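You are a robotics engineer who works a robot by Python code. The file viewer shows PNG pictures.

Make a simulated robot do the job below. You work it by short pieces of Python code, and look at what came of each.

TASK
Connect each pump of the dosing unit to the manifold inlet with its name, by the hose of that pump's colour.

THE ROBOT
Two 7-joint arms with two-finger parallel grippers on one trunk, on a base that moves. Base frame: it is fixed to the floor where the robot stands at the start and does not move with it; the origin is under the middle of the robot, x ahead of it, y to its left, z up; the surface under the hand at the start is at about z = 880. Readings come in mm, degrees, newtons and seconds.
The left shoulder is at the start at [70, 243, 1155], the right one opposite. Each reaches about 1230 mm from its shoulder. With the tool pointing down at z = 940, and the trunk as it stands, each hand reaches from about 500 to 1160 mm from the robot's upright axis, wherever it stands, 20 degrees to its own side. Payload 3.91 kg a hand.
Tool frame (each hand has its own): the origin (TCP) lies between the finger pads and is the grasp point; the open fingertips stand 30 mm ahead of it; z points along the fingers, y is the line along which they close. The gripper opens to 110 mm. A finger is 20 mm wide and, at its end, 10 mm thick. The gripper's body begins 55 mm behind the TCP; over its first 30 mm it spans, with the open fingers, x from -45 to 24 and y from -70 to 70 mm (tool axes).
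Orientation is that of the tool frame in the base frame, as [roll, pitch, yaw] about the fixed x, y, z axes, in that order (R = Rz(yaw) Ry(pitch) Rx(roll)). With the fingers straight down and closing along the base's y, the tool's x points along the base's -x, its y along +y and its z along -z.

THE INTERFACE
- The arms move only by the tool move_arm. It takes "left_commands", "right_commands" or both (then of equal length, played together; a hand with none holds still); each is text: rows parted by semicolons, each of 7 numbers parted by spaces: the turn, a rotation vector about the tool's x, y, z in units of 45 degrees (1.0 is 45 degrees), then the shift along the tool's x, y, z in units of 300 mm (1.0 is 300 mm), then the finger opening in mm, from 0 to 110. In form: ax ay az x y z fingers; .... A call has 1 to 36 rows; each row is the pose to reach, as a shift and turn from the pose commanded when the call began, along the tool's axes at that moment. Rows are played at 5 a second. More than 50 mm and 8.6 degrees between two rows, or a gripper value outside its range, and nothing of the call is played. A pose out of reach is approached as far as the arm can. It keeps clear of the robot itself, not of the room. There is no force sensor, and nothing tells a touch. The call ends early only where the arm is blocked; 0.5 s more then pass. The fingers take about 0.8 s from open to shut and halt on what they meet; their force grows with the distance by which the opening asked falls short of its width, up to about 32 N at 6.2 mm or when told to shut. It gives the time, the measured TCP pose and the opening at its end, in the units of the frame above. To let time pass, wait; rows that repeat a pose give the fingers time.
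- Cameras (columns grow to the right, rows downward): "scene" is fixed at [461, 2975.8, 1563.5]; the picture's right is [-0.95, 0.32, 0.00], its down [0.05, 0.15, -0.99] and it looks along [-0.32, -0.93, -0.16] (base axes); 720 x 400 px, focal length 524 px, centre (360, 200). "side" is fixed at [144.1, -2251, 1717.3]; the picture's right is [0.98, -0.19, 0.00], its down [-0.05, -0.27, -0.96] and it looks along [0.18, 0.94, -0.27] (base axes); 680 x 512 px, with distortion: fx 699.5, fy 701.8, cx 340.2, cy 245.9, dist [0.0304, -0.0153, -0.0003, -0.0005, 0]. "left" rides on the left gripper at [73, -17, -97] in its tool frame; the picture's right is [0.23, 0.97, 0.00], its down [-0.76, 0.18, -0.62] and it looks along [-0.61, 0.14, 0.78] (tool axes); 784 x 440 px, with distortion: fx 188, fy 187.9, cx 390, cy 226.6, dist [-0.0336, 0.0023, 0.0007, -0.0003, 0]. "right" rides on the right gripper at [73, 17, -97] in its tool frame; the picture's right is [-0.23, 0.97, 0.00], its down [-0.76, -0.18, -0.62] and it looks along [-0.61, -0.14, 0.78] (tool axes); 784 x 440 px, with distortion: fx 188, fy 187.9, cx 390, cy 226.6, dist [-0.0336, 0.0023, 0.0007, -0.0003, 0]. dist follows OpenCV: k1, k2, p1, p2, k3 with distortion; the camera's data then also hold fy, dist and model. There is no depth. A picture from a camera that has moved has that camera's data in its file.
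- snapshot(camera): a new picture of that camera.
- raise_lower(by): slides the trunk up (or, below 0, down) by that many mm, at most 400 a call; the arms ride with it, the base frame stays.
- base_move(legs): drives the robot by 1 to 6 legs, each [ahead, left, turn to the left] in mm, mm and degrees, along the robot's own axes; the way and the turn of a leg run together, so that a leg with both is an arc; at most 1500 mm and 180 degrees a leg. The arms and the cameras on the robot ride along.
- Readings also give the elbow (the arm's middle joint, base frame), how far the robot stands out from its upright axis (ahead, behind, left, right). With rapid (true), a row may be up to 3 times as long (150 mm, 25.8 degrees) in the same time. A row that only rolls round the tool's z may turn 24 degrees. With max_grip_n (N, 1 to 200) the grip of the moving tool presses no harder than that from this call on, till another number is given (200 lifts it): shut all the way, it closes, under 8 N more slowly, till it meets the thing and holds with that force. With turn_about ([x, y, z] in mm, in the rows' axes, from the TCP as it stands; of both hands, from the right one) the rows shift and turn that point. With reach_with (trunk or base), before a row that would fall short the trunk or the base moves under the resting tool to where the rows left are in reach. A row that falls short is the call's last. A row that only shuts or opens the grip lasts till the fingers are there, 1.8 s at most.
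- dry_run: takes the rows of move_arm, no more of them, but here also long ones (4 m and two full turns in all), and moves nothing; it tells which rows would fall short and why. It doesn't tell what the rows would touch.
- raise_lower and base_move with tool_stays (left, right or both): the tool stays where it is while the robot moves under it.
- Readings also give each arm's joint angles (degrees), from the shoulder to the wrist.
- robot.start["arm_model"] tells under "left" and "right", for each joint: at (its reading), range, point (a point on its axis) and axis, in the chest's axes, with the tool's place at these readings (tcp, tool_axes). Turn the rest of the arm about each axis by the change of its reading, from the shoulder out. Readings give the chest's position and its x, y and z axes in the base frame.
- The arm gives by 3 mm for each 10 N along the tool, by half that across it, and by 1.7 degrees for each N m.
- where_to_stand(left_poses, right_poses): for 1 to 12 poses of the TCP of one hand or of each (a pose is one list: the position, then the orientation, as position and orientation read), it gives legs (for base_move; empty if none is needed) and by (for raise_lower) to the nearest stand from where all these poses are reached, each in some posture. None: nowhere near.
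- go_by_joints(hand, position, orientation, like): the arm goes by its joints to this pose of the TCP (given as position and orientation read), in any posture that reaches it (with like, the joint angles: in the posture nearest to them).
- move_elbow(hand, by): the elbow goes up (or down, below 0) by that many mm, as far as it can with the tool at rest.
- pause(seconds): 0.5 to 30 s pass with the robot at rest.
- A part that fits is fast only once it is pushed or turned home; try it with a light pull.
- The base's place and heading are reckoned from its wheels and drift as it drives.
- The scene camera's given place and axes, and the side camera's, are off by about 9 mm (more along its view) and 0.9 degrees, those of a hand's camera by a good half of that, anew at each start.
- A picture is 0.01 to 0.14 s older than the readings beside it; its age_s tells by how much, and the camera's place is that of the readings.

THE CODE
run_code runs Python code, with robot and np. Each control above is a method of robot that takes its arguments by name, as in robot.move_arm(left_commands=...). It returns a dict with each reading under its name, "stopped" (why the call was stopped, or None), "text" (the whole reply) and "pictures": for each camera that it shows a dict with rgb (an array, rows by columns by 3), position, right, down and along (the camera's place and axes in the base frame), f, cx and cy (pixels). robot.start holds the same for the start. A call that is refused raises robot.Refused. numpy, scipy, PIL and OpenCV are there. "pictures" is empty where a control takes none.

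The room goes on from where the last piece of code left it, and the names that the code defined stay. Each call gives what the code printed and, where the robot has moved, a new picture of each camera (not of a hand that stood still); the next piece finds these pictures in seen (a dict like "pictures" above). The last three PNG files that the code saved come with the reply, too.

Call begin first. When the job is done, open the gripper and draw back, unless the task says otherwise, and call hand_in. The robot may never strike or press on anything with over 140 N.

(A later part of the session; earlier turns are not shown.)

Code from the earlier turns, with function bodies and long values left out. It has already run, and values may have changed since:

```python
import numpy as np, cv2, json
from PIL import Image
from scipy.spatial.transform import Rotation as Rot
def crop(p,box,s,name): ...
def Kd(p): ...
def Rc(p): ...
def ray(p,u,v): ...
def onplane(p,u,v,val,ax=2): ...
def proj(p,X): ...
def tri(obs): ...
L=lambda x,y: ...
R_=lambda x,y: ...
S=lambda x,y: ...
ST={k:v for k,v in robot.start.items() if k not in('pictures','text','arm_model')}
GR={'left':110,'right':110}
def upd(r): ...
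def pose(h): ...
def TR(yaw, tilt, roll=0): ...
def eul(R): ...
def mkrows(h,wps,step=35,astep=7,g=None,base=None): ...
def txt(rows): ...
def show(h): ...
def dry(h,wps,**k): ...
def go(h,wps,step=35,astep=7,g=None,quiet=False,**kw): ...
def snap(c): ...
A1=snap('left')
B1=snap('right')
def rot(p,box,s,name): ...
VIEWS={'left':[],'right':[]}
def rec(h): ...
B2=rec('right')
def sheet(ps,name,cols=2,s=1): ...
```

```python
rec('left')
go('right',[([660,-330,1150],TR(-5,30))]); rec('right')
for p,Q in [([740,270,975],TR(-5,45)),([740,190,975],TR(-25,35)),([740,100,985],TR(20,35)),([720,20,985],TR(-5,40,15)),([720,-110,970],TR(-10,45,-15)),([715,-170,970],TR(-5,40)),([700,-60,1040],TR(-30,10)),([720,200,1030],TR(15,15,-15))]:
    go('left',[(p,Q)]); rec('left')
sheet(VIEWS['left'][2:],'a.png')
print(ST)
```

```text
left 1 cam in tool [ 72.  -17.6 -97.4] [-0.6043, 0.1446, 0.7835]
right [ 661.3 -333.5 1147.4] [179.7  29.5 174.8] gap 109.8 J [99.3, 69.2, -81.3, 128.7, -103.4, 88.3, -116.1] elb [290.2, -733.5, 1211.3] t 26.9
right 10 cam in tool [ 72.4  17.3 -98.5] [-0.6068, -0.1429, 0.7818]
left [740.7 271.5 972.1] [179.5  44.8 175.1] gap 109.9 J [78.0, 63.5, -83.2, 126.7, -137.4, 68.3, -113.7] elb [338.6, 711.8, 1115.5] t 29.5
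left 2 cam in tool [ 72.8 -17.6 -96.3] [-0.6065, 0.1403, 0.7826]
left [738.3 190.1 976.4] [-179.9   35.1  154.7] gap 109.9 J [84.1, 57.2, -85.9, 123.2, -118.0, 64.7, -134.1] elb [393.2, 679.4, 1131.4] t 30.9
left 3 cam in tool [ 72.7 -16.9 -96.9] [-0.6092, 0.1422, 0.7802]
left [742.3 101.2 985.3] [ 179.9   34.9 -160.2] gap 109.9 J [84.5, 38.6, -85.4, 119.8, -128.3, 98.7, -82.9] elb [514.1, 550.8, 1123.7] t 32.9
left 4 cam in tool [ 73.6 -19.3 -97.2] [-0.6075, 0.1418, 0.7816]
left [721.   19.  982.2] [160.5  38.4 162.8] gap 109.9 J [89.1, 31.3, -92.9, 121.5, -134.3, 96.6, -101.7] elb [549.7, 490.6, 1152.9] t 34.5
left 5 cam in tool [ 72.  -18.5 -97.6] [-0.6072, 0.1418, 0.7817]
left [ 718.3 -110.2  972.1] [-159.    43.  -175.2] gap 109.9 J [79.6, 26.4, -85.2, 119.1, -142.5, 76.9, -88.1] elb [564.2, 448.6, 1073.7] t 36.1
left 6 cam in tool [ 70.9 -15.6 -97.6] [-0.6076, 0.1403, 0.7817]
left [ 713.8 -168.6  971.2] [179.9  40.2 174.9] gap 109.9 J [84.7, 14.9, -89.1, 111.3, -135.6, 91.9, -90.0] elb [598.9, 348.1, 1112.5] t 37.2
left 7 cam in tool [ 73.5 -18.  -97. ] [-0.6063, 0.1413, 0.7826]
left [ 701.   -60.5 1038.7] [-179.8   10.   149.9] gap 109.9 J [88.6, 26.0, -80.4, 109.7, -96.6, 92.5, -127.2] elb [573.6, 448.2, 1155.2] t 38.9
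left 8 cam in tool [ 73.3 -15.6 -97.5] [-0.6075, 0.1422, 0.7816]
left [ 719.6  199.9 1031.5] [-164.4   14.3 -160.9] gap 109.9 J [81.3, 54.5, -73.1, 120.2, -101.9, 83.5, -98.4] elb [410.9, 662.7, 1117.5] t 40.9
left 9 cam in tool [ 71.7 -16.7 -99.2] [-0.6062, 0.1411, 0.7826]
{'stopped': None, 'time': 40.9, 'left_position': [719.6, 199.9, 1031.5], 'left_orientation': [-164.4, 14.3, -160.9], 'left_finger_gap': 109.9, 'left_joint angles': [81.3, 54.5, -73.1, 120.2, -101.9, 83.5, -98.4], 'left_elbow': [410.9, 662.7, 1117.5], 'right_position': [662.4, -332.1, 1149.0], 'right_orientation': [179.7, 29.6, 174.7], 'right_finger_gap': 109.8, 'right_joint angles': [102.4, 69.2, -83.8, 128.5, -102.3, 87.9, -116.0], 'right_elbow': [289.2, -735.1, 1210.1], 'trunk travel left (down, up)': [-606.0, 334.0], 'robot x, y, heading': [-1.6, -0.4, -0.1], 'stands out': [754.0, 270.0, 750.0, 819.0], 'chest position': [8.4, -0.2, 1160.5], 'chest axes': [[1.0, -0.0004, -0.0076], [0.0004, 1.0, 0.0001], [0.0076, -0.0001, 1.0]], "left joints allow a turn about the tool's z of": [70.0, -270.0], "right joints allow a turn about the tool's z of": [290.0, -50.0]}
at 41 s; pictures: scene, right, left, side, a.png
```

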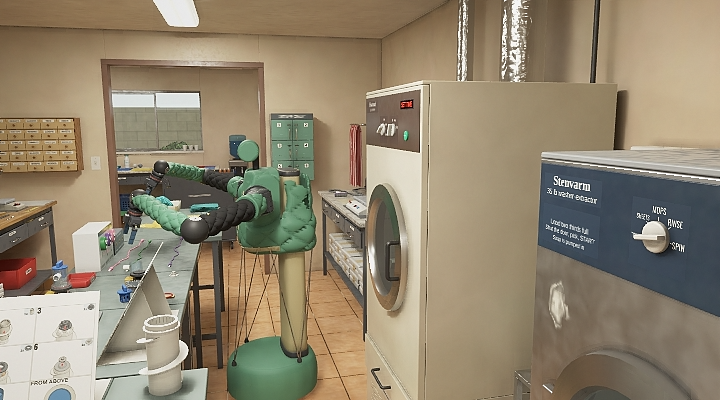

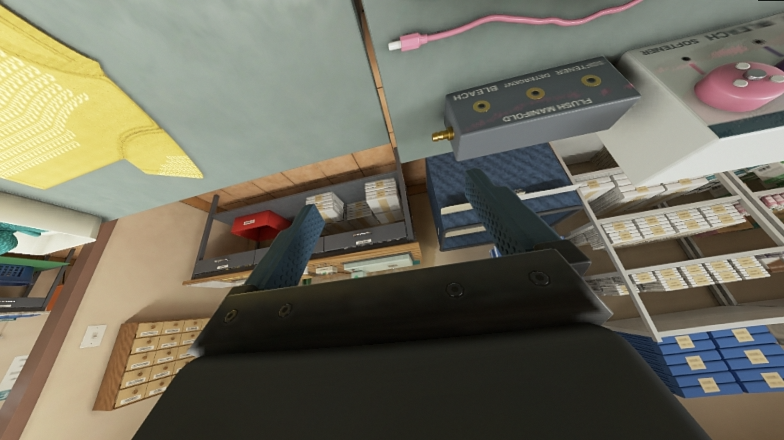

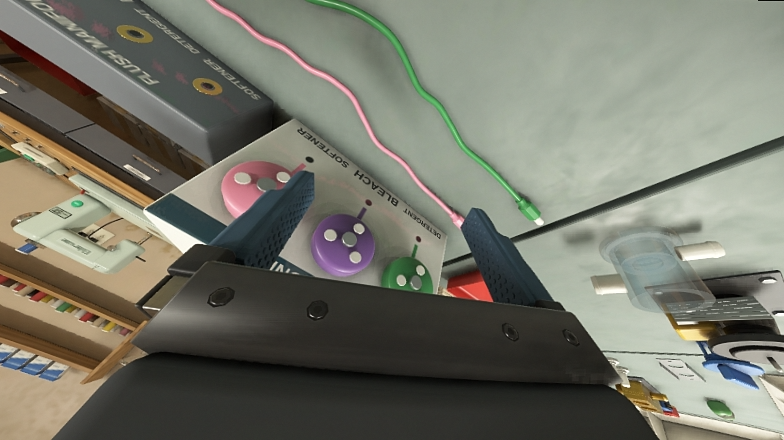

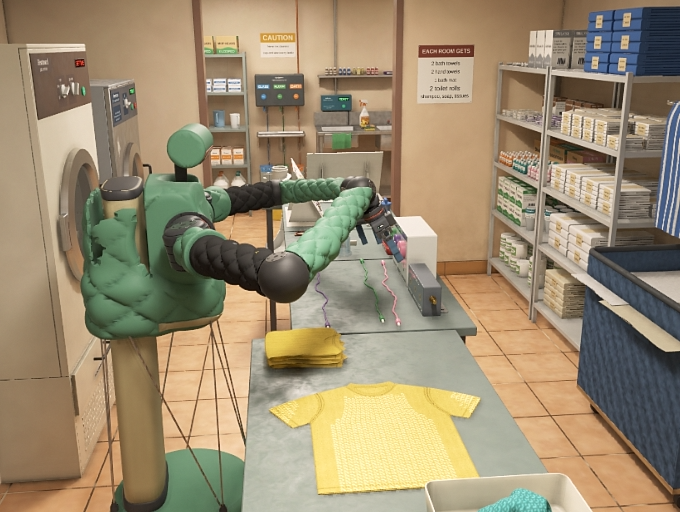

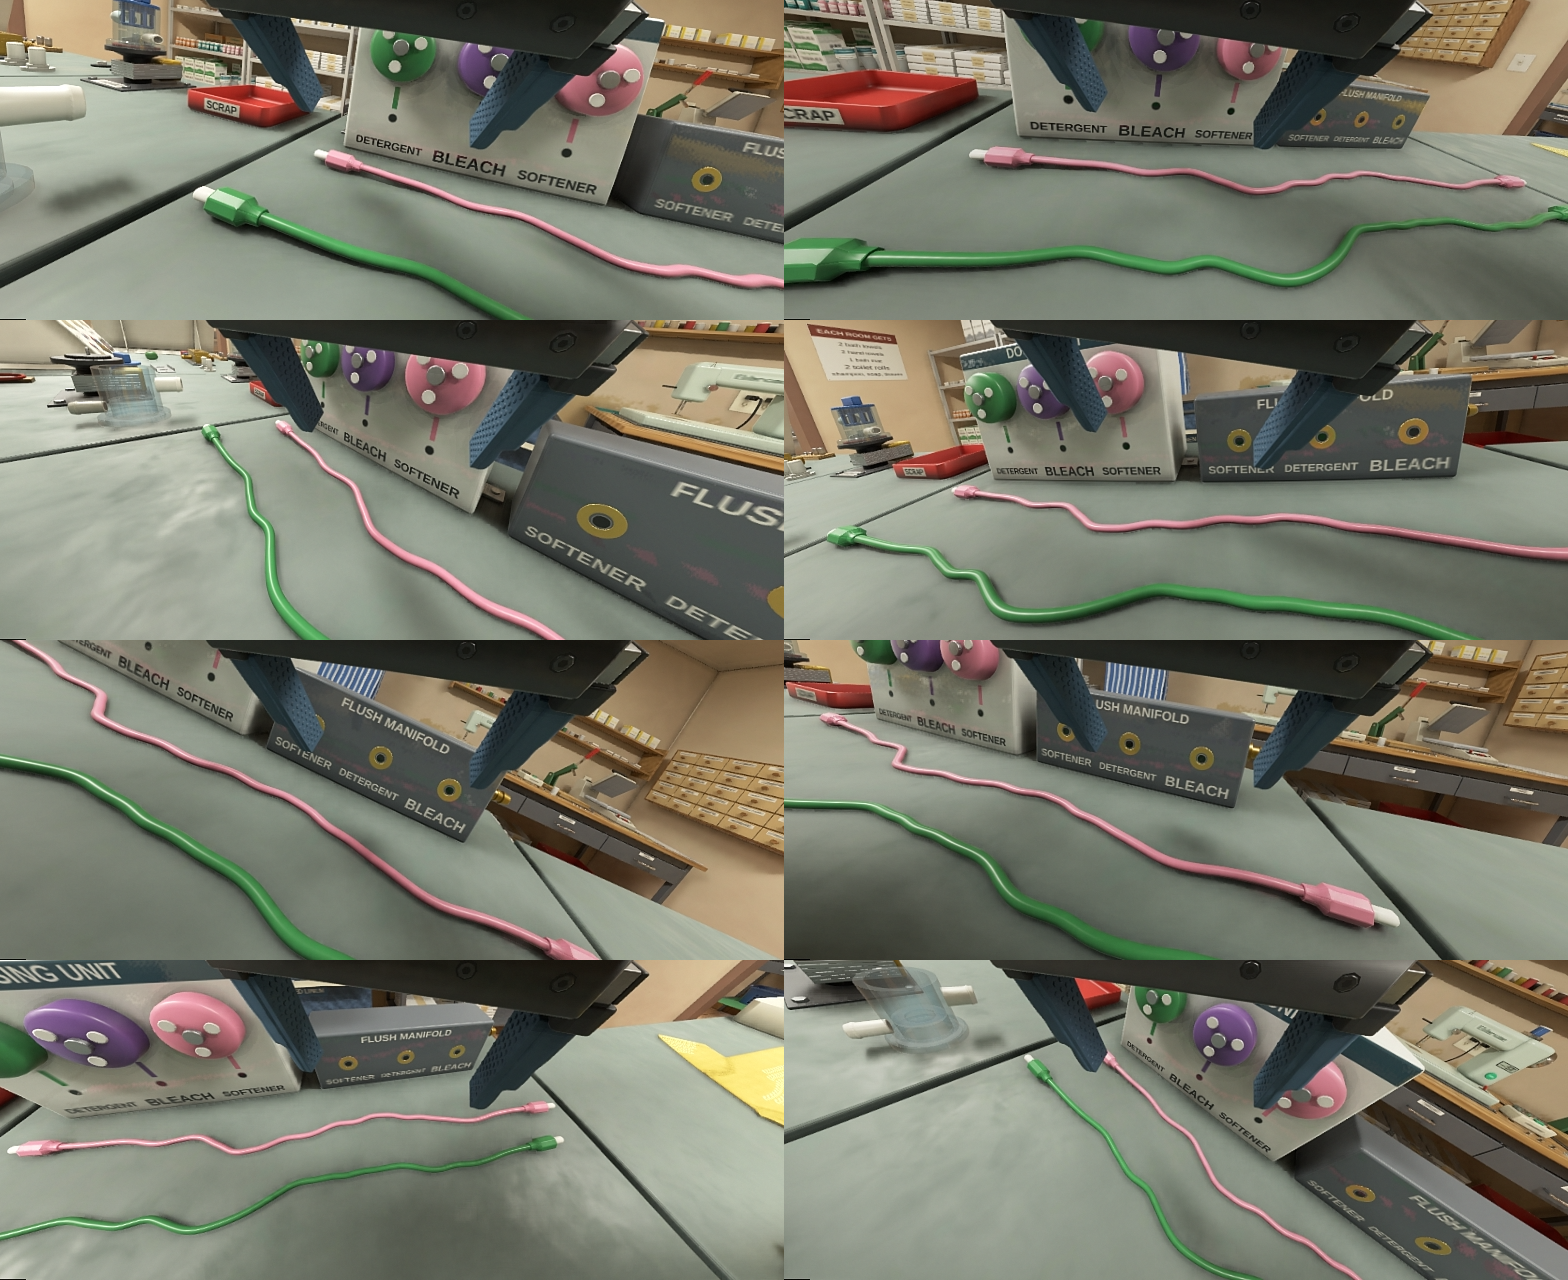

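```python
def rectify(p,O,U,V,ur,vr,res):
    us=np.arange(ur[0],ur[1],res);vs=np.arange(vr[0],vr[1],res)
    uu,vv=np.meshgrid(us,vs)
    X=np.array(O)+uu[...,None]*np.array(U)+vv[...,None]*np.array(V)
    c=(X-p['position'])@Rc(p)
    x=c[...,0]/c[...,2];y=c[...,1]/c[...,2];r2=x*x+y*y
    K,d=Kd(p);k=1+d[0]*r2+d[1]*r2*r2+d[4]*r2**3
    xd=x*k+2*d[2]*x*y+d[3]*(r2+2*x*x);yd=y*k+d[2]*(r2+2*y*y)+2*d[3]*x*y
    mx=(K[0,0]*xd+K[0,2]).astype(np.float32);my=(K[1,1]*yd+K[1,2]).astype(np.float32)
    bad=(c[...,2]<5)|(r2>12);mx[bad]=-100
    return cv2.remap(np.ascontiguousarray(p['rgb']),mx,my,cv2.INTER_CUBIC)
a=np.radians(-5.5);N_=np.array([np.cos(a),np.sin(a),0]);U_=np.array([np.sin(a),-np.cos(a),0]);V_=np.array([0,0,-1.])
O_=np.array([802.4,-33.5,937.5])
for h,nm in(('left','a.png'),('right','b.png')):
    ims=[rectify(p,O_,U_,V_,(-380,230),(-110,65),0.8) for p in VIEWS[h][:10]]
    Image.fromarray(np.vstack([np.hstack(ims[i:i+2]) for i in range(0,10,2)])).save(nm)
```

```text
at 41 s; pictures: a.png, b.png
```

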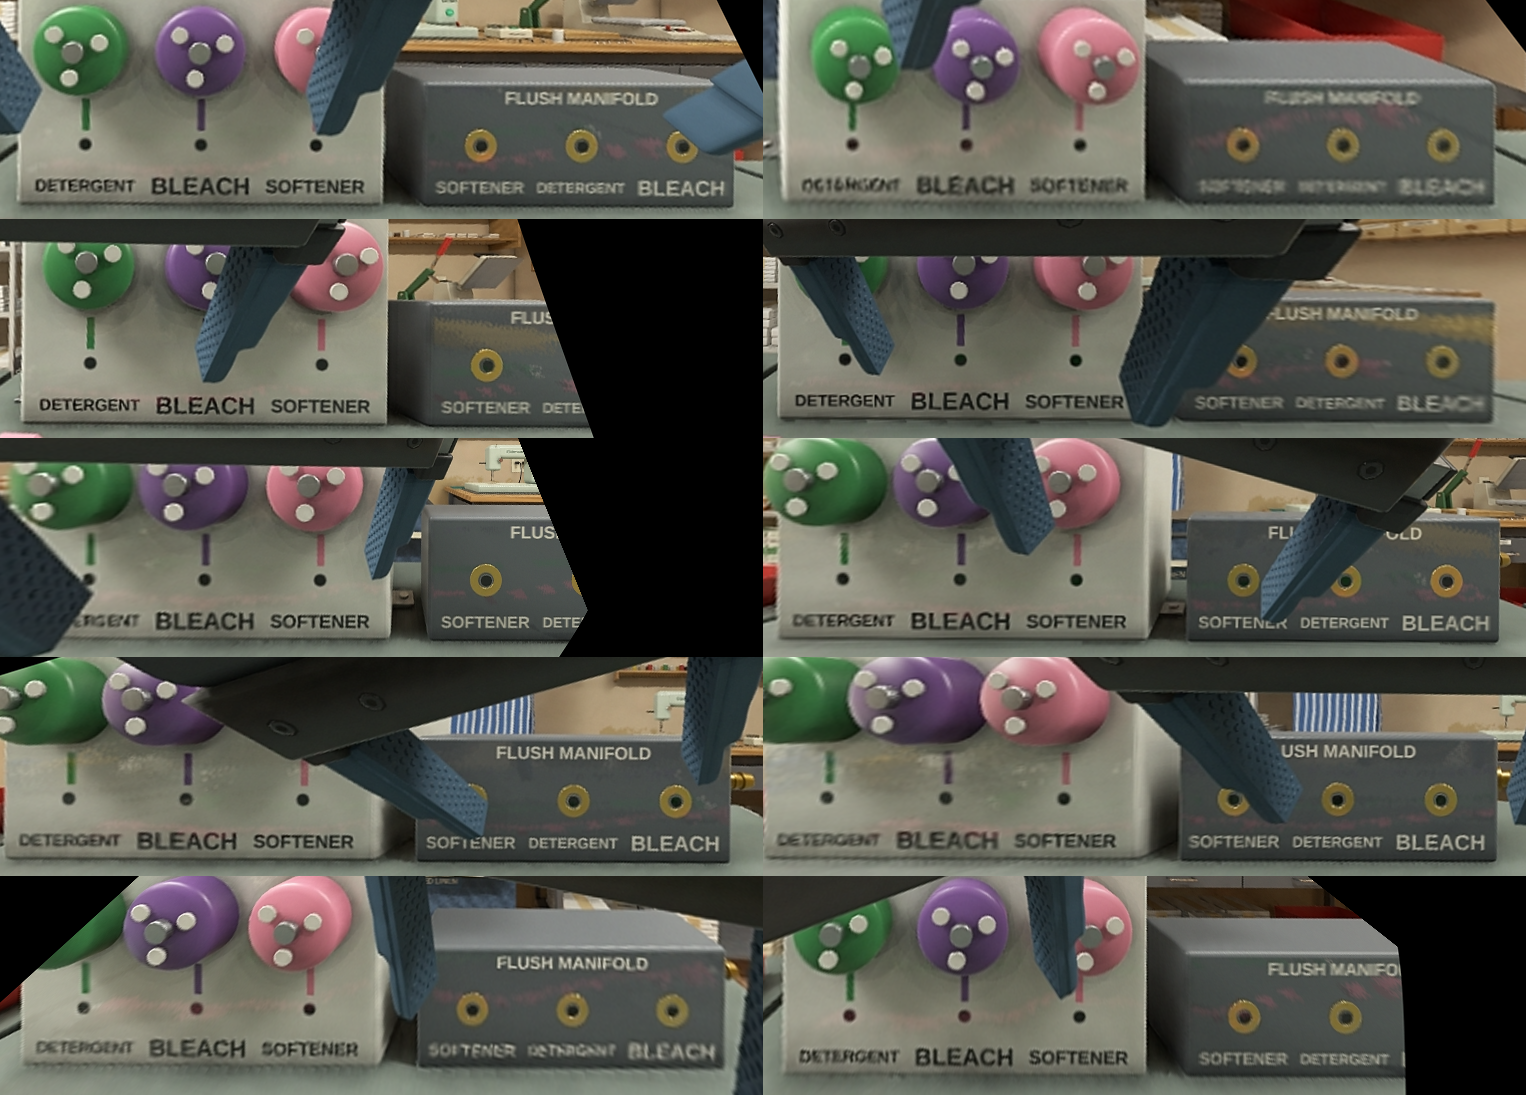

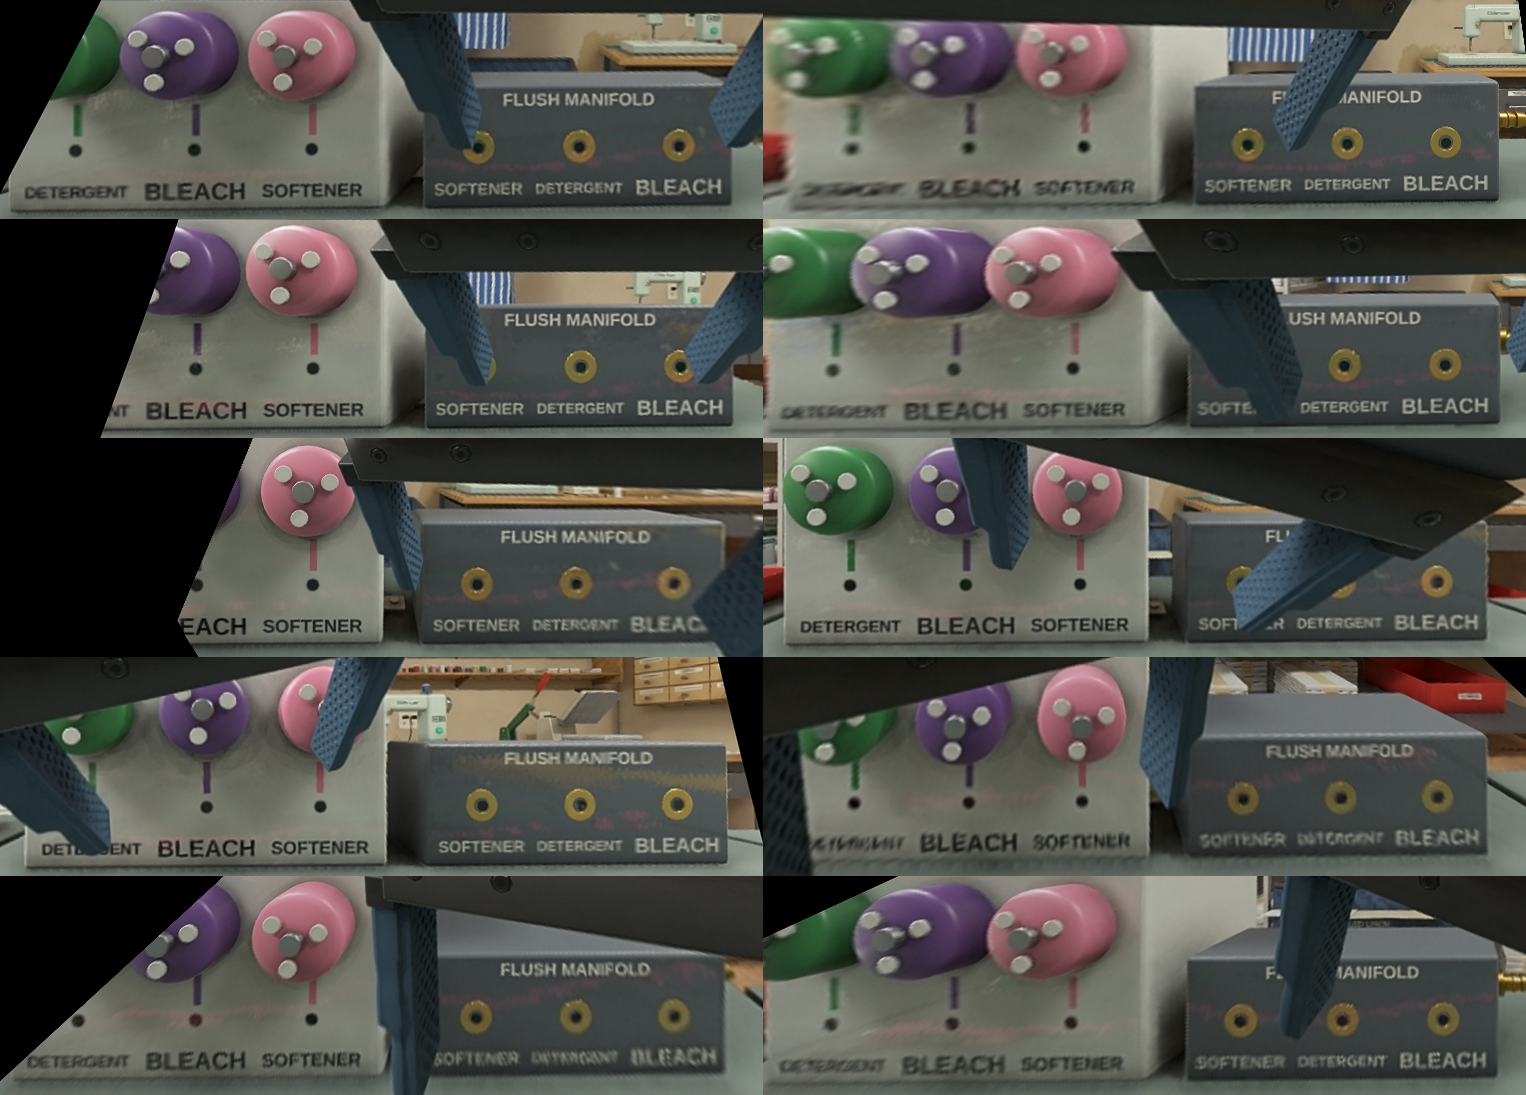

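```python
from scipy.optimize import least_squares
RES=0.4
def plane_pt(px,py): return O_+(-380+px*0.8)*U_+(-110+py*0.8)*V_
def gray(im): return cv2.cvtColor(im,cv2.COLOR_RGB2GRAY).astype(np.float32)
def disc(r,half):
    g=np.arange(-half,half+1e-6,RES);xx,yy=np.meshgrid(g,g);return np.clip((r-np.hypot(xx,yy))/1.2+.5,0,1).astype(np.float32)
def patch(p,X,hu,hv): return rectify(p,X,U_,V_,(-hu,hu+1e-6),(-hv,hv+1e-6),RES)
def match(p,X,T,sr=12,chan=gray):
    hv=(T.shape[0]-1)/2*RES;hu=(T.shape[1]-1)/2*RES
    im=chan(patch(p,X,hu+sr,hv+sr))
    m=cv2.matchTemplate(im,T,cv2.TM_CCOEFF_NORMED);_,mx,_,(i,j)=cv2.minMaxLoc(m)
    if not(0<i<m.shape[1]-1 and 0<j<m.shape[0]-1): return None,0
    di=.5*(m[j,i-1]-m[j,i+1])/(m[j,i-1]-2*m[j,i]+m[j,i+1]-1e-9);dj=.5*(m[j-1,i]-m[j+1,i])/(m[j-1,i]-2*m[j,i]+m[j+1,i]-1e-9)
    Y=X+((i+di)*RES-sr)*U_+((j+dj)*RES-sr)*V_
    return proj(p,Y)[0],mx
yel=lambda im:(im[...,0].astype(np.float32)+im[...,1])/2-im[...,2]
Th=-disc(4.8,8);Tr=disc(12.5,16)-disc(6.3,16)
FE={}
for n,x in(('Dg',86),('Dv',201),('Dp',316)): FE[n]=(plane_pt(x,146),Th,gray)
for n,x in(('Mp',480),('Mg',580),('Mv',680)): FE[n]=(plane_pt(x,146),Tr,yel)
ref=VIEWS['left'][0]
for n,x,y in(('t1',60,186),('t2',110,186),('t3',175,186),('t4',228,186),('t5',290,187),('t6',340,187)):
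    X=plane_pt(x,y);FE[n]=(X,cv2.GaussianBlur(gray(patch(ref,X,20,10)),(0,0),1.5),gray)
ref=VIEWS['right'][0]
for n,x,y in(('u1',458,188),('u2',500,188),('u3',558,188),('u4',600,188),('u5',658,187),('u6',700,187),('u7',526,100),('u8',578,100),('u9',630,100)):
    X=plane_pt(x,y);FE[n]=(X,cv2.GaussianBlur(gray(patch(ref,X,20,10)),(0,0),1.5),gray)
ALL=[('left',p) for p in VIEWS['left']]+[('right',p) for p in VIEWS['right']]
OBS=[]
names=list(FE)
for vi,(h,p) in enumerate(ALL):
    s=''
    for fi,n in enumerate(names):
        X,T,ch=FE[n];uv,sc=match(p,X,T,chan=ch)
        if sc>0.8: OBS.append((vi,fi,uv));s+=n+' '
    print(vi,h,s)
def corr(p,c):
    q=dict(p);R=Rc(p);q['position']=p['position']+R@c[:3];R2=R@Rot.from_rotvec(np.radians(c[3:6])).as_matrix()
    q['right'],q['down'],q['along']=R2.T;return q
def resid(x,per=False):
    C={'left':x[:6],'right':x[6:12]};Xs=x[12:12+3*len(names)].reshape(-1,3);out=[]
    D=x[12+3*len(names):].reshape(-1,6) if per else np.zeros((len(ALL),6))
    for vi,(h,p) in enumerate(ALL):
        ob=[o for o in OBS if o[0]==vi]
        if ob: out.append((proj(corr(p,C[h]+D[vi]),Xs[[o[1] for o in ob]])-np.array([o[2] for o in ob])).ravel())
    if per: out.append((D/np.array([1,1,1,.15,.15,.15])*0.2).ravel())
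    return np.concatenate(out)
x0=np.r_[np.zeros(12),np.concatenate([FE[n][0] for n in names])]
s=least_squares(resid,x0,loss='soft_l1',f_scale=0.5)
np.set_printoptions(precision=2)
print('rms',np.sqrt(np.mean(s.fun**2)),np.median(abs(s.fun)));print(s.x[:6],s.x[6:12]);
for n,X in zip(names,s.x[12:].reshape(-1,3)): print(n,X)
```

```text
0 left Dg Dv Dp Mp Mg t1 t2 t3 t4 t5 t6 u1 u2 u3 u4 u5 u6 u7 u8 u9 
1 left Dg Dv Dp Mp Mg Mv t1 t2 t3 t4 t5 t6 u1 u2 u3 u4 u5 u6 u8 u9 
2 left Dg Dp Mp t1 t2 t3 t4 t5 t6 u1 u2 
3 left Dg Dv Dp Mg Mv t1 t2 t3 t4 t5 t6 u1 u2 u3 u4 u5 u6 u8 u9 
4 left Dv Dp Mp t2 t3 t4 t5 t6 u1 u2 
5 left Dg Dv Dp Mp Mv t1 t2 t3 t4 t5 t6 u1 u3 u4 u5 u6 
6 left Dp Mg Mv t2 t3 t4 t5 t6 u1 u2 u3 u4 u5 u6 u7 u8 u9 
7 left Mg Mv t5 t6 u1 u2 u3 u4 u5 u6 u8 u9 
8 left Dg Dv Dp Mp Mg Mv t1 t2 t3 t4 t5 t6 u1 u2 u3 u4 u5 u6 u7 u8 u9 
9 left Dg Dv Dp Mp Mg t1 t2 t3 t4 t5 t6 u1 u2 u3 u4 u7 u8 
10 right Dg Dv Dp Mg Mv t1 t2 t3 t4 t5 t6 u1 u2 u3 u4 u5 u6 u7 u8 u9 
11 right Dg Dv Dp Mp Mg Mv t3 t4 t5 t6 u1 u2 u3 u4 u5 u6 u9 
12 right Dv Dp Mg t3 t4 t5 t6 u1 u2 u3 u4 u5 u6 u7 u8 u9 
13 right Dv Dp Mg Mv t1 t2 t3 t4 t5 t6 u1 u3 u4 u5 u6 u8 u9 
14 right Dp Mp Mg Mv t4 t5 t6 u1 u2 u3 u4 u5 u7 u8 u9 
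15 right Dg Dv Dp Mv t1 t2 t3 t4 t5 t6 u1 u3 u4 u5 u6 
16 right Dv Dp Mp Mg Mv t3 t4 t5 t6 u1 u2 u3 u4 u5 u6 u7 u8 u9 
17 right Dg Dv Dp Mp Mg Mv t2 t3 t4 t5 t6 u1 u2 u3 u4 u5 u6 u7 u8 u9 
18 right Dv Dp Mp Mg Mv t2 t3 t4 t5 t6 u1 u2 u3 u4 u5 u6 u7 u8 u9 
19 right Dv Dp Mp Mg Mv t2 t3 t4 t5 t6 u1 u2 u3 u4 u5 u6 u9 
20 right Mp Mg Mv t6 u1 u2 u3 u4 u5 u6 u7 u8 u9 
rms 0.5633841448691499 0.32152079614461115
[-1.44 -3.47 11.67  0.05 -0.3  -0.34] [ 3.25 -0.68  6.42 -0.37 -0.57  0.19]
Dg [835.83 271.36 930.37]
Dv [828.   182.18 929.99]
Dp [819.36  92.09 930.07]
Mp [807.67 -37.38 930.34]
Mg [ 800.43 -116.79  930.17]
Mv [ 792.94 -196.13  930.35]
t1 [838.6  290.77 896.89]
t2 [835.11 252.08 897.08]
t3 [830.61 201.6  896.97]
t4 [826.77 160.09 897.23]
t5 [822.16 111.55 896.56]
t6 [818.46  72.27 896.73]
u1 [809.38 -21.59 897.79]
u2 [806.24 -54.47 897.39]
u3 [ 802.17 -100.18  896.87]
u4 [ 798.97 -133.55  896.59]
u5 [ 794.62 -179.83  896.94]
u6 [ 791.68 -213.67  896.45]
u7 [804.51 -74.99 966.89]
u8 [ 800.55 -116.23  966.72]
u9 [ 796.78 -157.6   966.49]
at 41 s; pictures: none, as the robot has not moved
```

```python
x1=np.r_[s.x,np.zeros(6*len(ALL))]
s2=least_squares(lambda x:resid(x,True),x1,loss='soft_l1',f_scale=0.4,max_nfev=40)
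nf=len(names)
print(np.median(abs(s2.fun[:2*len(OBS)])));print(s2.x[:6],s2.x[6:12])
for n,X in list(zip(names,s2.x[12:12+3*nf].reshape(-1,3)))[:6]: print(n,X)
D=s2.x[12+3*nf:].reshape(-1,6)
for (h,p),d in zip(ALL,D):
    off=p['Q'].T@(p['position']-p['tcp'])
    print(h,'dev world',Rc(p)@d[:3],d[3:],' cam-vs-reading',p['Q']@(off-np.array([72.8,17*(1 if h=='right' else -1),-97.7])))
J=s2.jac;cov=np.linalg.inv(J.T@J)*0.2**2;print(np.sqrt(np.diag(cov))[:30])
```

```text
0.026279867534611867
[-1.54 -3.3  11.95  0.05 -0.2  -0.41] [ 3.82 -1.17  6.59 -0.5  -0.6   0.14]
Dg [836.55 271.74 929.9 ]
Dv [828.18 182.11 929.94]
Dp [819.74  92.54 930.03]
Mp [808.39 -36.9  930.34]
Mg [ 801.01 -116.52  930.39]
Mv [ 793.6  -196.14  930.44]
left dev world [-0.21 -0.21  0.59] [ 0.04 -0.04 -0.01]  cam-vs-reading [ 0.28  0.02 -0.78]
left dev world [-0.18  0.29 -0.07] [ 0.04 -0.07  0.03]  cam-vs-reading [ 0.78 -0.66  0.1 ]
left dev world [-0.06  1.    0.06] [ 0.01  0.01 -0.07]  cam-vs-reading [ 0.98 -0.7  -1.02]
left dev world [ 0.28 -0.86 -0.39] [0.05 0.03 0.  ]  cam-vs-reading [ 0.55 -0.15 -0.6 ]
left dev world [-0.82  0.52  0.01] [-0.03  0.11  0.05]  cam-vs-reading [ 0.44 -2.29 -0.85]
left dev world [-0.48  0.61 -0.04] [ 0.02 -0.04  0.02]  cam-vs-reading [ 0.56 -1.58  0.09]
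left dev world [-0.72 -0.74  0.26] [-0.03  0.03 -0.03]  cam-vs-reading [1.69 1.43 0.89]
left dev world [0.75 0.24 0.19] [-0.06  0.    0.03]  cam-vs-reading [-0.2  -0.94 -1.01]
left dev world [ 0.22 -0.99  0.07] [-0.04  0.01 -0.02]  cam-vs-reading [ 0.27  1.44 -0.33]
left dev world [ 0.1  -0.48 -0.62] [-0.   -0.04 -0.  ]  cam-vs-reading [0.43 0.9  1.57]
right dev world [-0.03  0.23 -0.08] [ 0.03 -0.07  0.03]  cam-vs-reading [-0.02  0.65  0.57]
right dev world [ 0.38 -0.93 -0.84] [ 0.05  0.01 -0.01]  cam-vs-reading [-0.07  0.72  1.71]
right dev world [-0.06  0.54  0.45] [-0.01  0.05  0.  ]  cam-vs-reading [-1.66 -1.24  0.67]
right dev world [ 0.12 -0.39  0.33] [-0.01  0.    0.04]  cam-vs-reading [-0.38  0.17  0.43]
right dev world [ 0.28  0.85 -0.07] [-0.02 -0.05 -0.07]  cam-vs-reading [-0.17 -0.04 -0.86]
right dev world [-0.8  -0.04 -0.76] [ 0.08  0.01 -0.05]  cam-vs-reading [-0.37  0.43 -0.24]
right dev world [1.06 0.06 1.2 ] [-0.04 -0.   -0.09]  cam-vs-reading [-2.09  0.15 -0.81]
right dev world [0.13 0.05 0.41] [-0.05 -0.04 -0.04]  cam-vs-reading [-1.29  0.26 -1.33]
right dev world [ 0.14 -0.51 -0.44] [-0.04  0.02  0.09]  cam-vs-reading [-0.45  0.57  1.79]
right dev world [ 0.22  0.32 -0.02] [-0.    0.03  0.05]  cam-vs-reading [-0.29 -1.6  -0.11]
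right dev world [-0.19  0.44 -0.16] [0.02 0.05 0.03]  cam-vs-reading [-0.04  0.27  0.84]
[0.83 0.97 0.87 0.12 0.09 0.09 0.79 0.97 0.83 0.11 0.09 0.09 0.92 0.9  1.02 0.84 0.84 0.98 0.78 0.8  0.95 0.77 0.79 0.95 0.79 0.8  0.96 0.83 0.82
 0.99]
at 41 s; pictures: none, as the robot has not moved
```

```python
CAL={'left':s2.x[:6].copy(),'right':s2.x[6:12].copy()}
XF=dict(zip(names,s2.x[12:12+3*nf].reshape(-1,3)))
CV=[corr(p,CAL[h]+d) for (h,p),d in zip(ALL,D)]
YAW=-5.33
a=np.radians(YAW);N_=np.array([np.cos(a),np.sin(a),0]);U_=np.array([np.sin(a),-np.cos(a),0])
def tri_old(lst):
    # points picked in the rectified sheets
    a0=np.radians(-5.5);U0=np.array([np.sin(a0),-np.cos(a0),0]);o=[]
    for vi,x,y in lst:
        k=vi%10;x-=763*(k%2);y-=219*(k//2)
        X=O_+(-380+x*.8)*U0+(-110+y*.8)*V_
        o.append((CV[vi],*proj(ALL[vi][1],X)[0]))
    return tri(o)
for l in ([(10,285,56),(12,281,268),(13,1017,272),(14,302,491),(18,289,944),(19,1017,938),(8,284,933)],[(10,282,82),(12,280,295),(14,299,518),(18,287,969),(19,1019,965),(8,282,957)]):
    X,e=tri_old(l);print(X,e,'out',-(X-XF['Dp'])@N_,'up',X[2]-930)
# top views of plugs
def topview(p,c,half=45,res=0.2,z=889):
    return rectify(p,[c[0],c[1],z],[0,-1,0],[-1,0,0],(-half,half),(-half*0.55,half*0.55),res)
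ims=[[topview(CV[i],(697,-290)) for i in (13,7,19)],[topview(CV[i],(655,-255)) for i in (19,12,10)],[topview(CV[i],(800,330)) for i in (3,2,8)],[topview(CV[i],(722,365)) for i in (2,0,9)]]
Image.fromarray(np.vstack([np.hstack(r) for r in ims])).save('a.png')
```

```text
[ 797.41   94.88 1005.58] [0.9, 0.4, 0.1, 0.2, 0.3, 1.1, 0.3] out 22.450171100589714 up 75.58397823807218
[799.83  97.68 986.6 ] [0.2, 0.3, 0.1, 0.3, 0.5, 0.3] out 20.30483080721405 up 56.59883232313916
at 41 s; pictures: a.png
```

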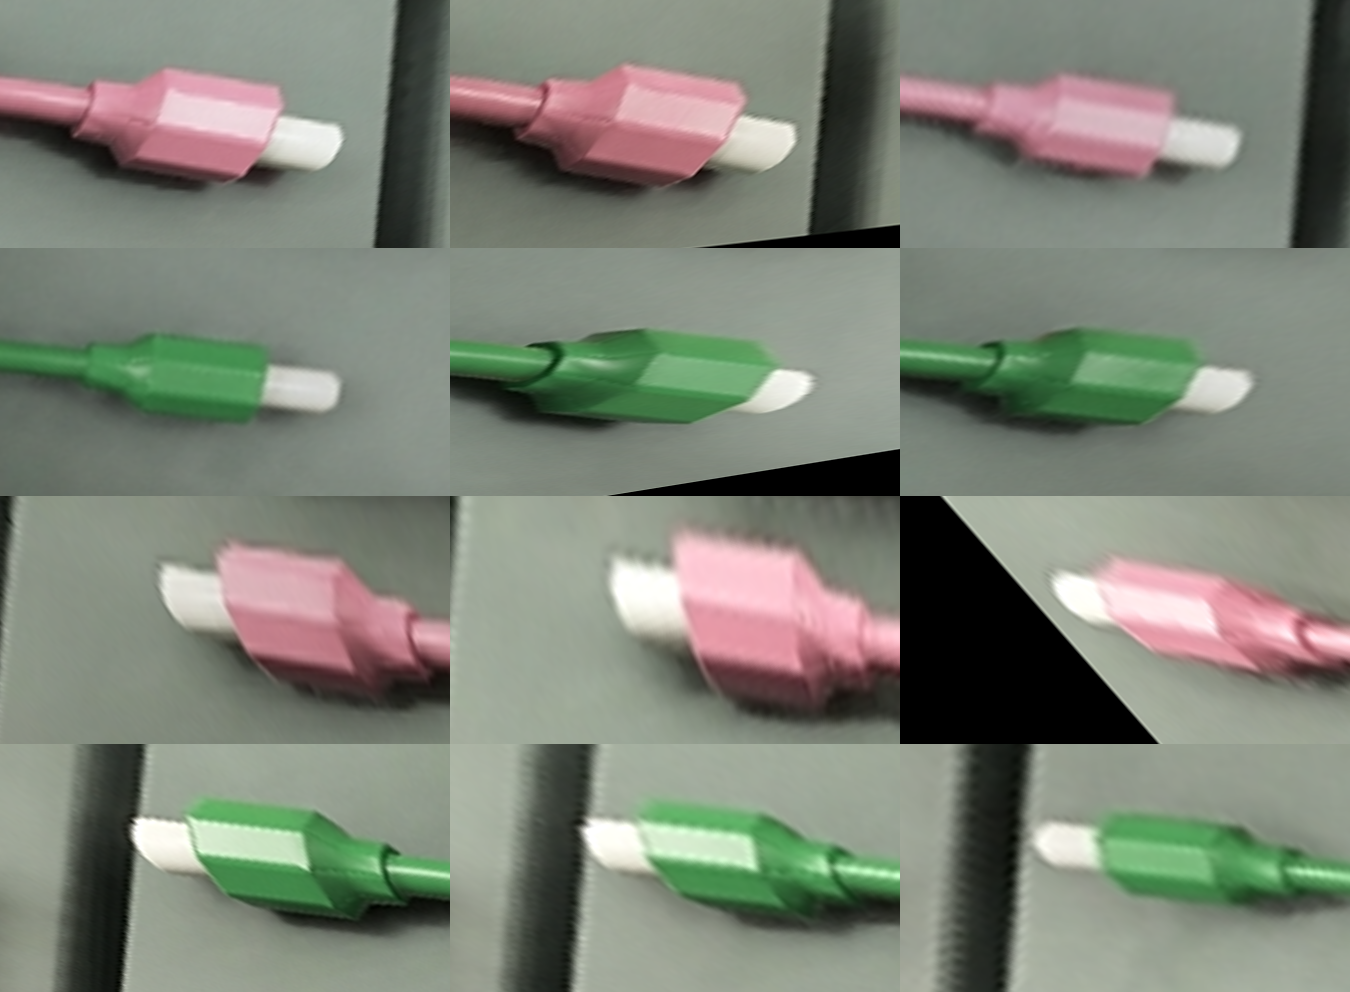

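```python
TILT=42
def tcp_for(F,Q): return np.array(F,float)-30*Q[:,2]
for h,F,yw in [('left',(697,-290,888),-97),('right',(697,-290,888),-97),('left',(722,365,888),84),('right',(722,365,888),84),('left',(490,-240,888),-95),('right',(531,350,888),85),('left',(531,350,888),85),('right',(490,-240,888),-95)]:
    Q=TR(yw,TILT);p=tcp_for(F,Q);print('---',h,F,yw)
    dry(h,[(p+[0,0,100],Q),(p,Q)])
    print(robot.where_to_stand(**{h+'_poses':[list(p)+eul(Q)]})['text'])
```

```text
--- left (697, -290, 888) -97
left hand would fall short: row 13, 14, 15, 16, 17, 18, 19 (row 13: joint 7 at its end (1 is at the shoulder); short by 6.0 mm and 2.0 degrees; another posture of the arm reaches the last pose; with reach_with the robot looks for a place from which the rows are in reach)
legs: []
by: 0.0
--- right (697, -290, 888) -97
every row is in reach
legs: []
by: 0.0
--- left (722, 365, 888) 84
every row is in reach
legs: []
by: 0.0
--- right (722, 365, 888) 84
right hand would fall short: row 17, 18, 19, 20, 21, 22, 23 (row 17: the arm would meet the other arm; short by 27.0 mm and 3.0 degrees; the last pose is in reach with the trunk moved by 100.0 mm; with reach_with the robot looks for a place from which the rows are in reach)
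legs: []
by: 100.0
--- left (490, -240, 888) -95
every row is in reach
legs: []
by: 0.0
--- right (531, 350, 888) 85
every row is in reach
legs: []
by: 0.0
--- left (531, 350, 888) 85
every row is in reach
legs: []
by: 0.0
--- right (490, -240, 888) -95
every row is in reach
legs: []
by: 0.0
at 41 s; pictures: scene, side
```

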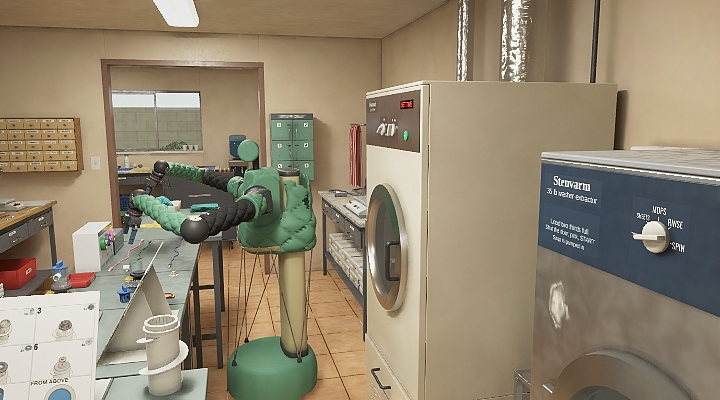

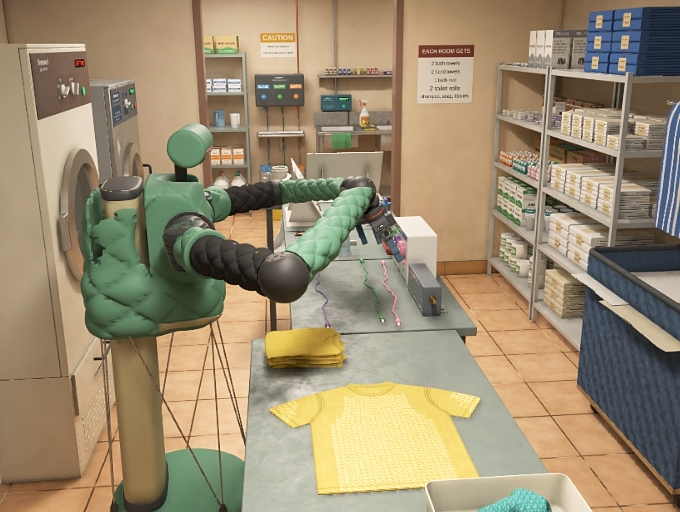

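```python
MT={}
for h in('left','right'):
    offs=np.mean([p['Q'].T@(p['position']-p['tcp']) for p in VIEWS[h]],0)
    Rm=Rot.from_matrix([p['Q'].T@Rc(p) for p in VIEWS[h]]).mean().as_matrix()
    MT[h]=(offs,Rm);print(h,offs,'true mount',offs+Rm@CAL[h][:3])
def tool_from_pic(h,p):
    Q=Rc(p)@MT[h][1].T;return p['position']-Q@MT[h][0],Q
def mount(h):
    o,Rm=MT[h];return o+Rm@CAL[h][:3],Rm@Rot.from_rotvec(np.radians(CAL[h][3:])).as_matrix()
def blend(a,b,w):
    return a[0]+w*(b[0]-a[0]),a[1]@Rot.from_rotvec(w*Rot.from_matrix(a[1].T@b[1]).as_rotvec()).as_matrix()
CMD={h:blend(pose(h),tool_from_pic(h,snap(h)),0.7) for h in('left','right')}
LAST={}
def go(h,wps,step=35,astep=7,g=None,quiet=False,w=0.35,hold=0,**kw):
    if g is not None: GR[h]=g
    rows=mkrows(h,wps,step,astep,base=CMD[h]);rows+=[rows[-1]]*hold
    assert len(rows)<=36,len(rows)
    r=upd(robot.move_arm(**{h+'_commands':txt(rows)},**kw));LAST[h]=r
    Q=CMD[h][1]
    for wp in wps:
        if wp[1] is not None: Q=wp[1]
    tgt=(np.array(wps[-1][0],float),Q)
    m=pose(h)
    if h in r['pictures']: m=blend(m,tool_from_pic(h,r['pictures'][h]),0.75)
    err=m[0]-tgt[0];ea=np.degrees(Rot.from_matrix(m[1]@tgt[1].T).as_rotvec())
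    if r['stopped'] or (np.linalg.norm(err)>6 and w>0):
        print('STOPPED/OFF',r['stopped'],r['text']);CMD[h]=m
    else: CMD[h]=blend(tgt,m,w)
    if not quiet: print(h,'at',m[0],'err',err,ea,'gap',ST[h+'_finger_gap'],'J',ST[h+'_joint angles'],'elb',ST[h+'_elbow'])
    return r
def grip(h,g,n=3,**kw):
    GR[h]=g
    r=upd(robot.move_arm(**{h+'_commands':txt([[0,0,0,0,0,0,g]]*n)},**kw));print(h,'gap',ST[h+'_finger_gap'],r['stopped']);return r
def cam(h):
    p=snap(h);q=corr(p,CAL[h]);q['hand']=h;q['tool']=tool_from_pic(h,p);return q
def Fpt(h): return CMD[h][0]+30*CMD[h][1][:,2]
go('left',[([640,330,1120],TR(-5,30))])
Q=TR(-96,TILT)
go('right',[(tcp_for([696,-288,1020],Q),Q)],g=40)
```

```text
left [ 72.56 -17.27 -97.36] true mount [ 67.47 -17.65 -85.95]
right [ 73.09  17.07 -98.23] true mount [ 69.11  20.06 -92.34]
left at [ 638.7  331.3 1118.1] err [-1.3  1.3 -1.9] [ 0.41 -0.24  0.15] gap 109.9 J [86.9, 71.8, -70.0, 132.3, -104.5, 86.0, -125.5] elb [270.8, 745.3, 1165.1]
right at [ 700.9 -266.1 1040.8] err [ 2.8   1.94 -1.49] [-0.21 -0.05  0.07] gap 39.6 J [118.0, 38.3, -122.1, 112.2, -88.3, 109.5, -19.1] elb [470.1, -553.5, 1351.7]
at 47 s; pictures: scene, right, left, side
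```

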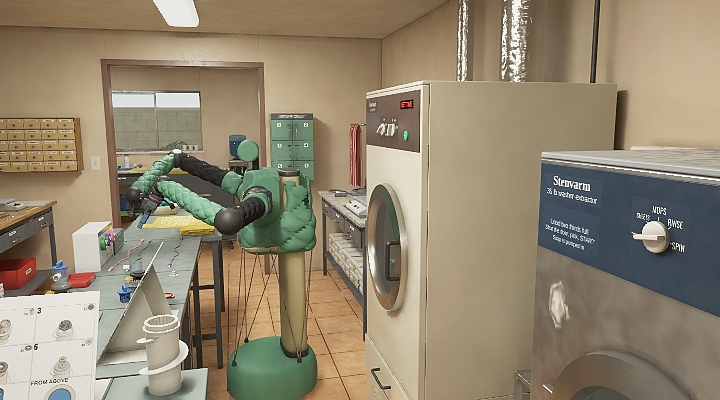

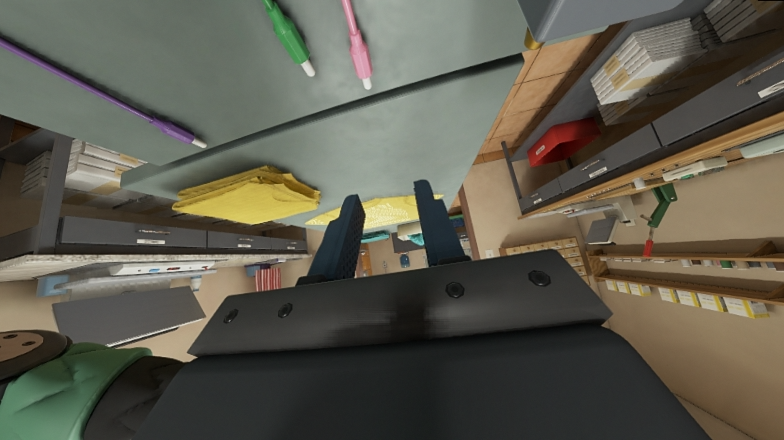

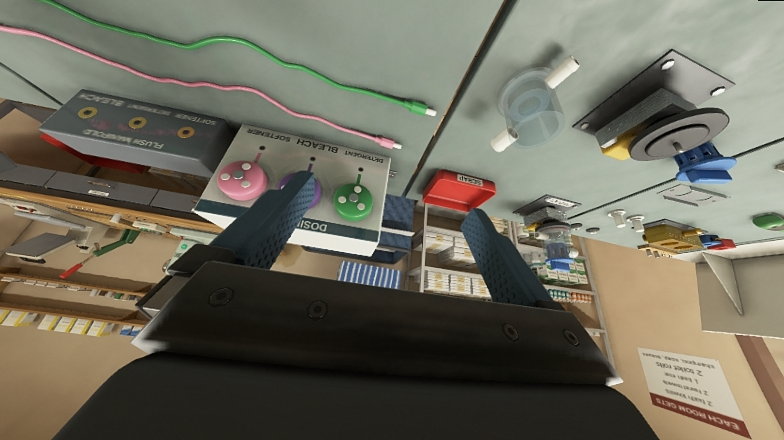

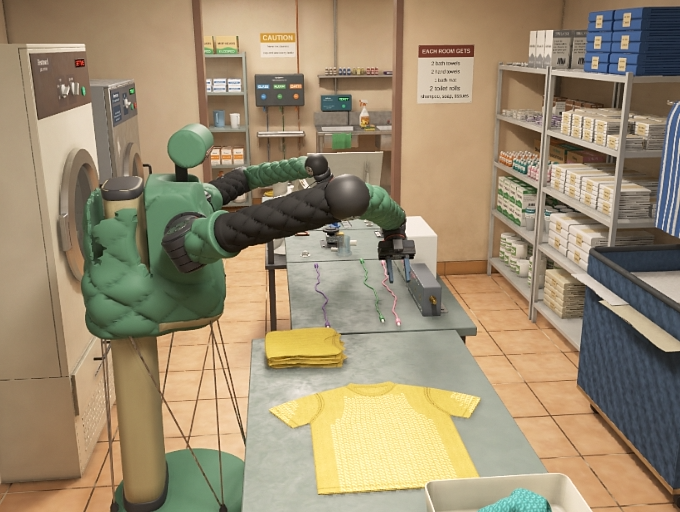

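```python
def view(p,c,half=(60,40),s=8,lines=(),pts=()):
    u0=int(round(c[0]))-half[0];v0=int(round(c[1]))-half[1]
    im=Image.fromarray(p['rgb']).crop((u0,v0,u0+2*half[0],v0+2*half[1])).resize((2*half[0]*s,2*half[1]*s),Image.BICUBIC)
    im=np.array(im)
    f=lambda uv:((np.array(uv)-[u0,v0]+.5)*s-.5)
    for l,col in lines:
        cv2.polylines(im,[np.round(f(l)*16).astype(np.int32)],True,col,1,cv2.LINE_AA,4)
    for q,col in pts:
        x,y=np.round(f(q)).astype(int);cv2.drawMarker(im,(int(x),int(y)),col,cv2.MARKER_CROSS,12,1)
    return im[::-1,::-1]
def toolcam(h,p):
    o,R=mount(h);q=dict(p);q['position']=o;q['right'],q['down'],q['along']=R.T;return q
def fingers(g):
    return [np.array([[10,s*g/2,30],[-10,s*g/2,30],[-10,s*g/2,0],[10,s*g/2,0]]) for s in(1,-1)]
c=cam('right');tc=toolcam('right',c)
i1=view(c,(390,215),(80,45),8,[(proj(tc,f),(255,0,0)) for f in fingers(39.6)])
tc0=toolcam('right',VIEWS['right'][9]);i2=view(tc0,(390,205),(107,40),6,[(proj(tc0,f),(255,0,0)) for f in fingers(109.8)])
tc0=toolcam('left',VIEWS['left'][9]);i3=view(tc0,(390,205),(107,40),6,[(proj(tc0,f),(255,0,0)) for f in fingers(109.9)])
Image.fromarray(i1).save('a.png');Image.fromarray(np.vstack([i2,i3])).save('b.png')
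```

```text
at 47 s; pictures: a.png, b.png
```

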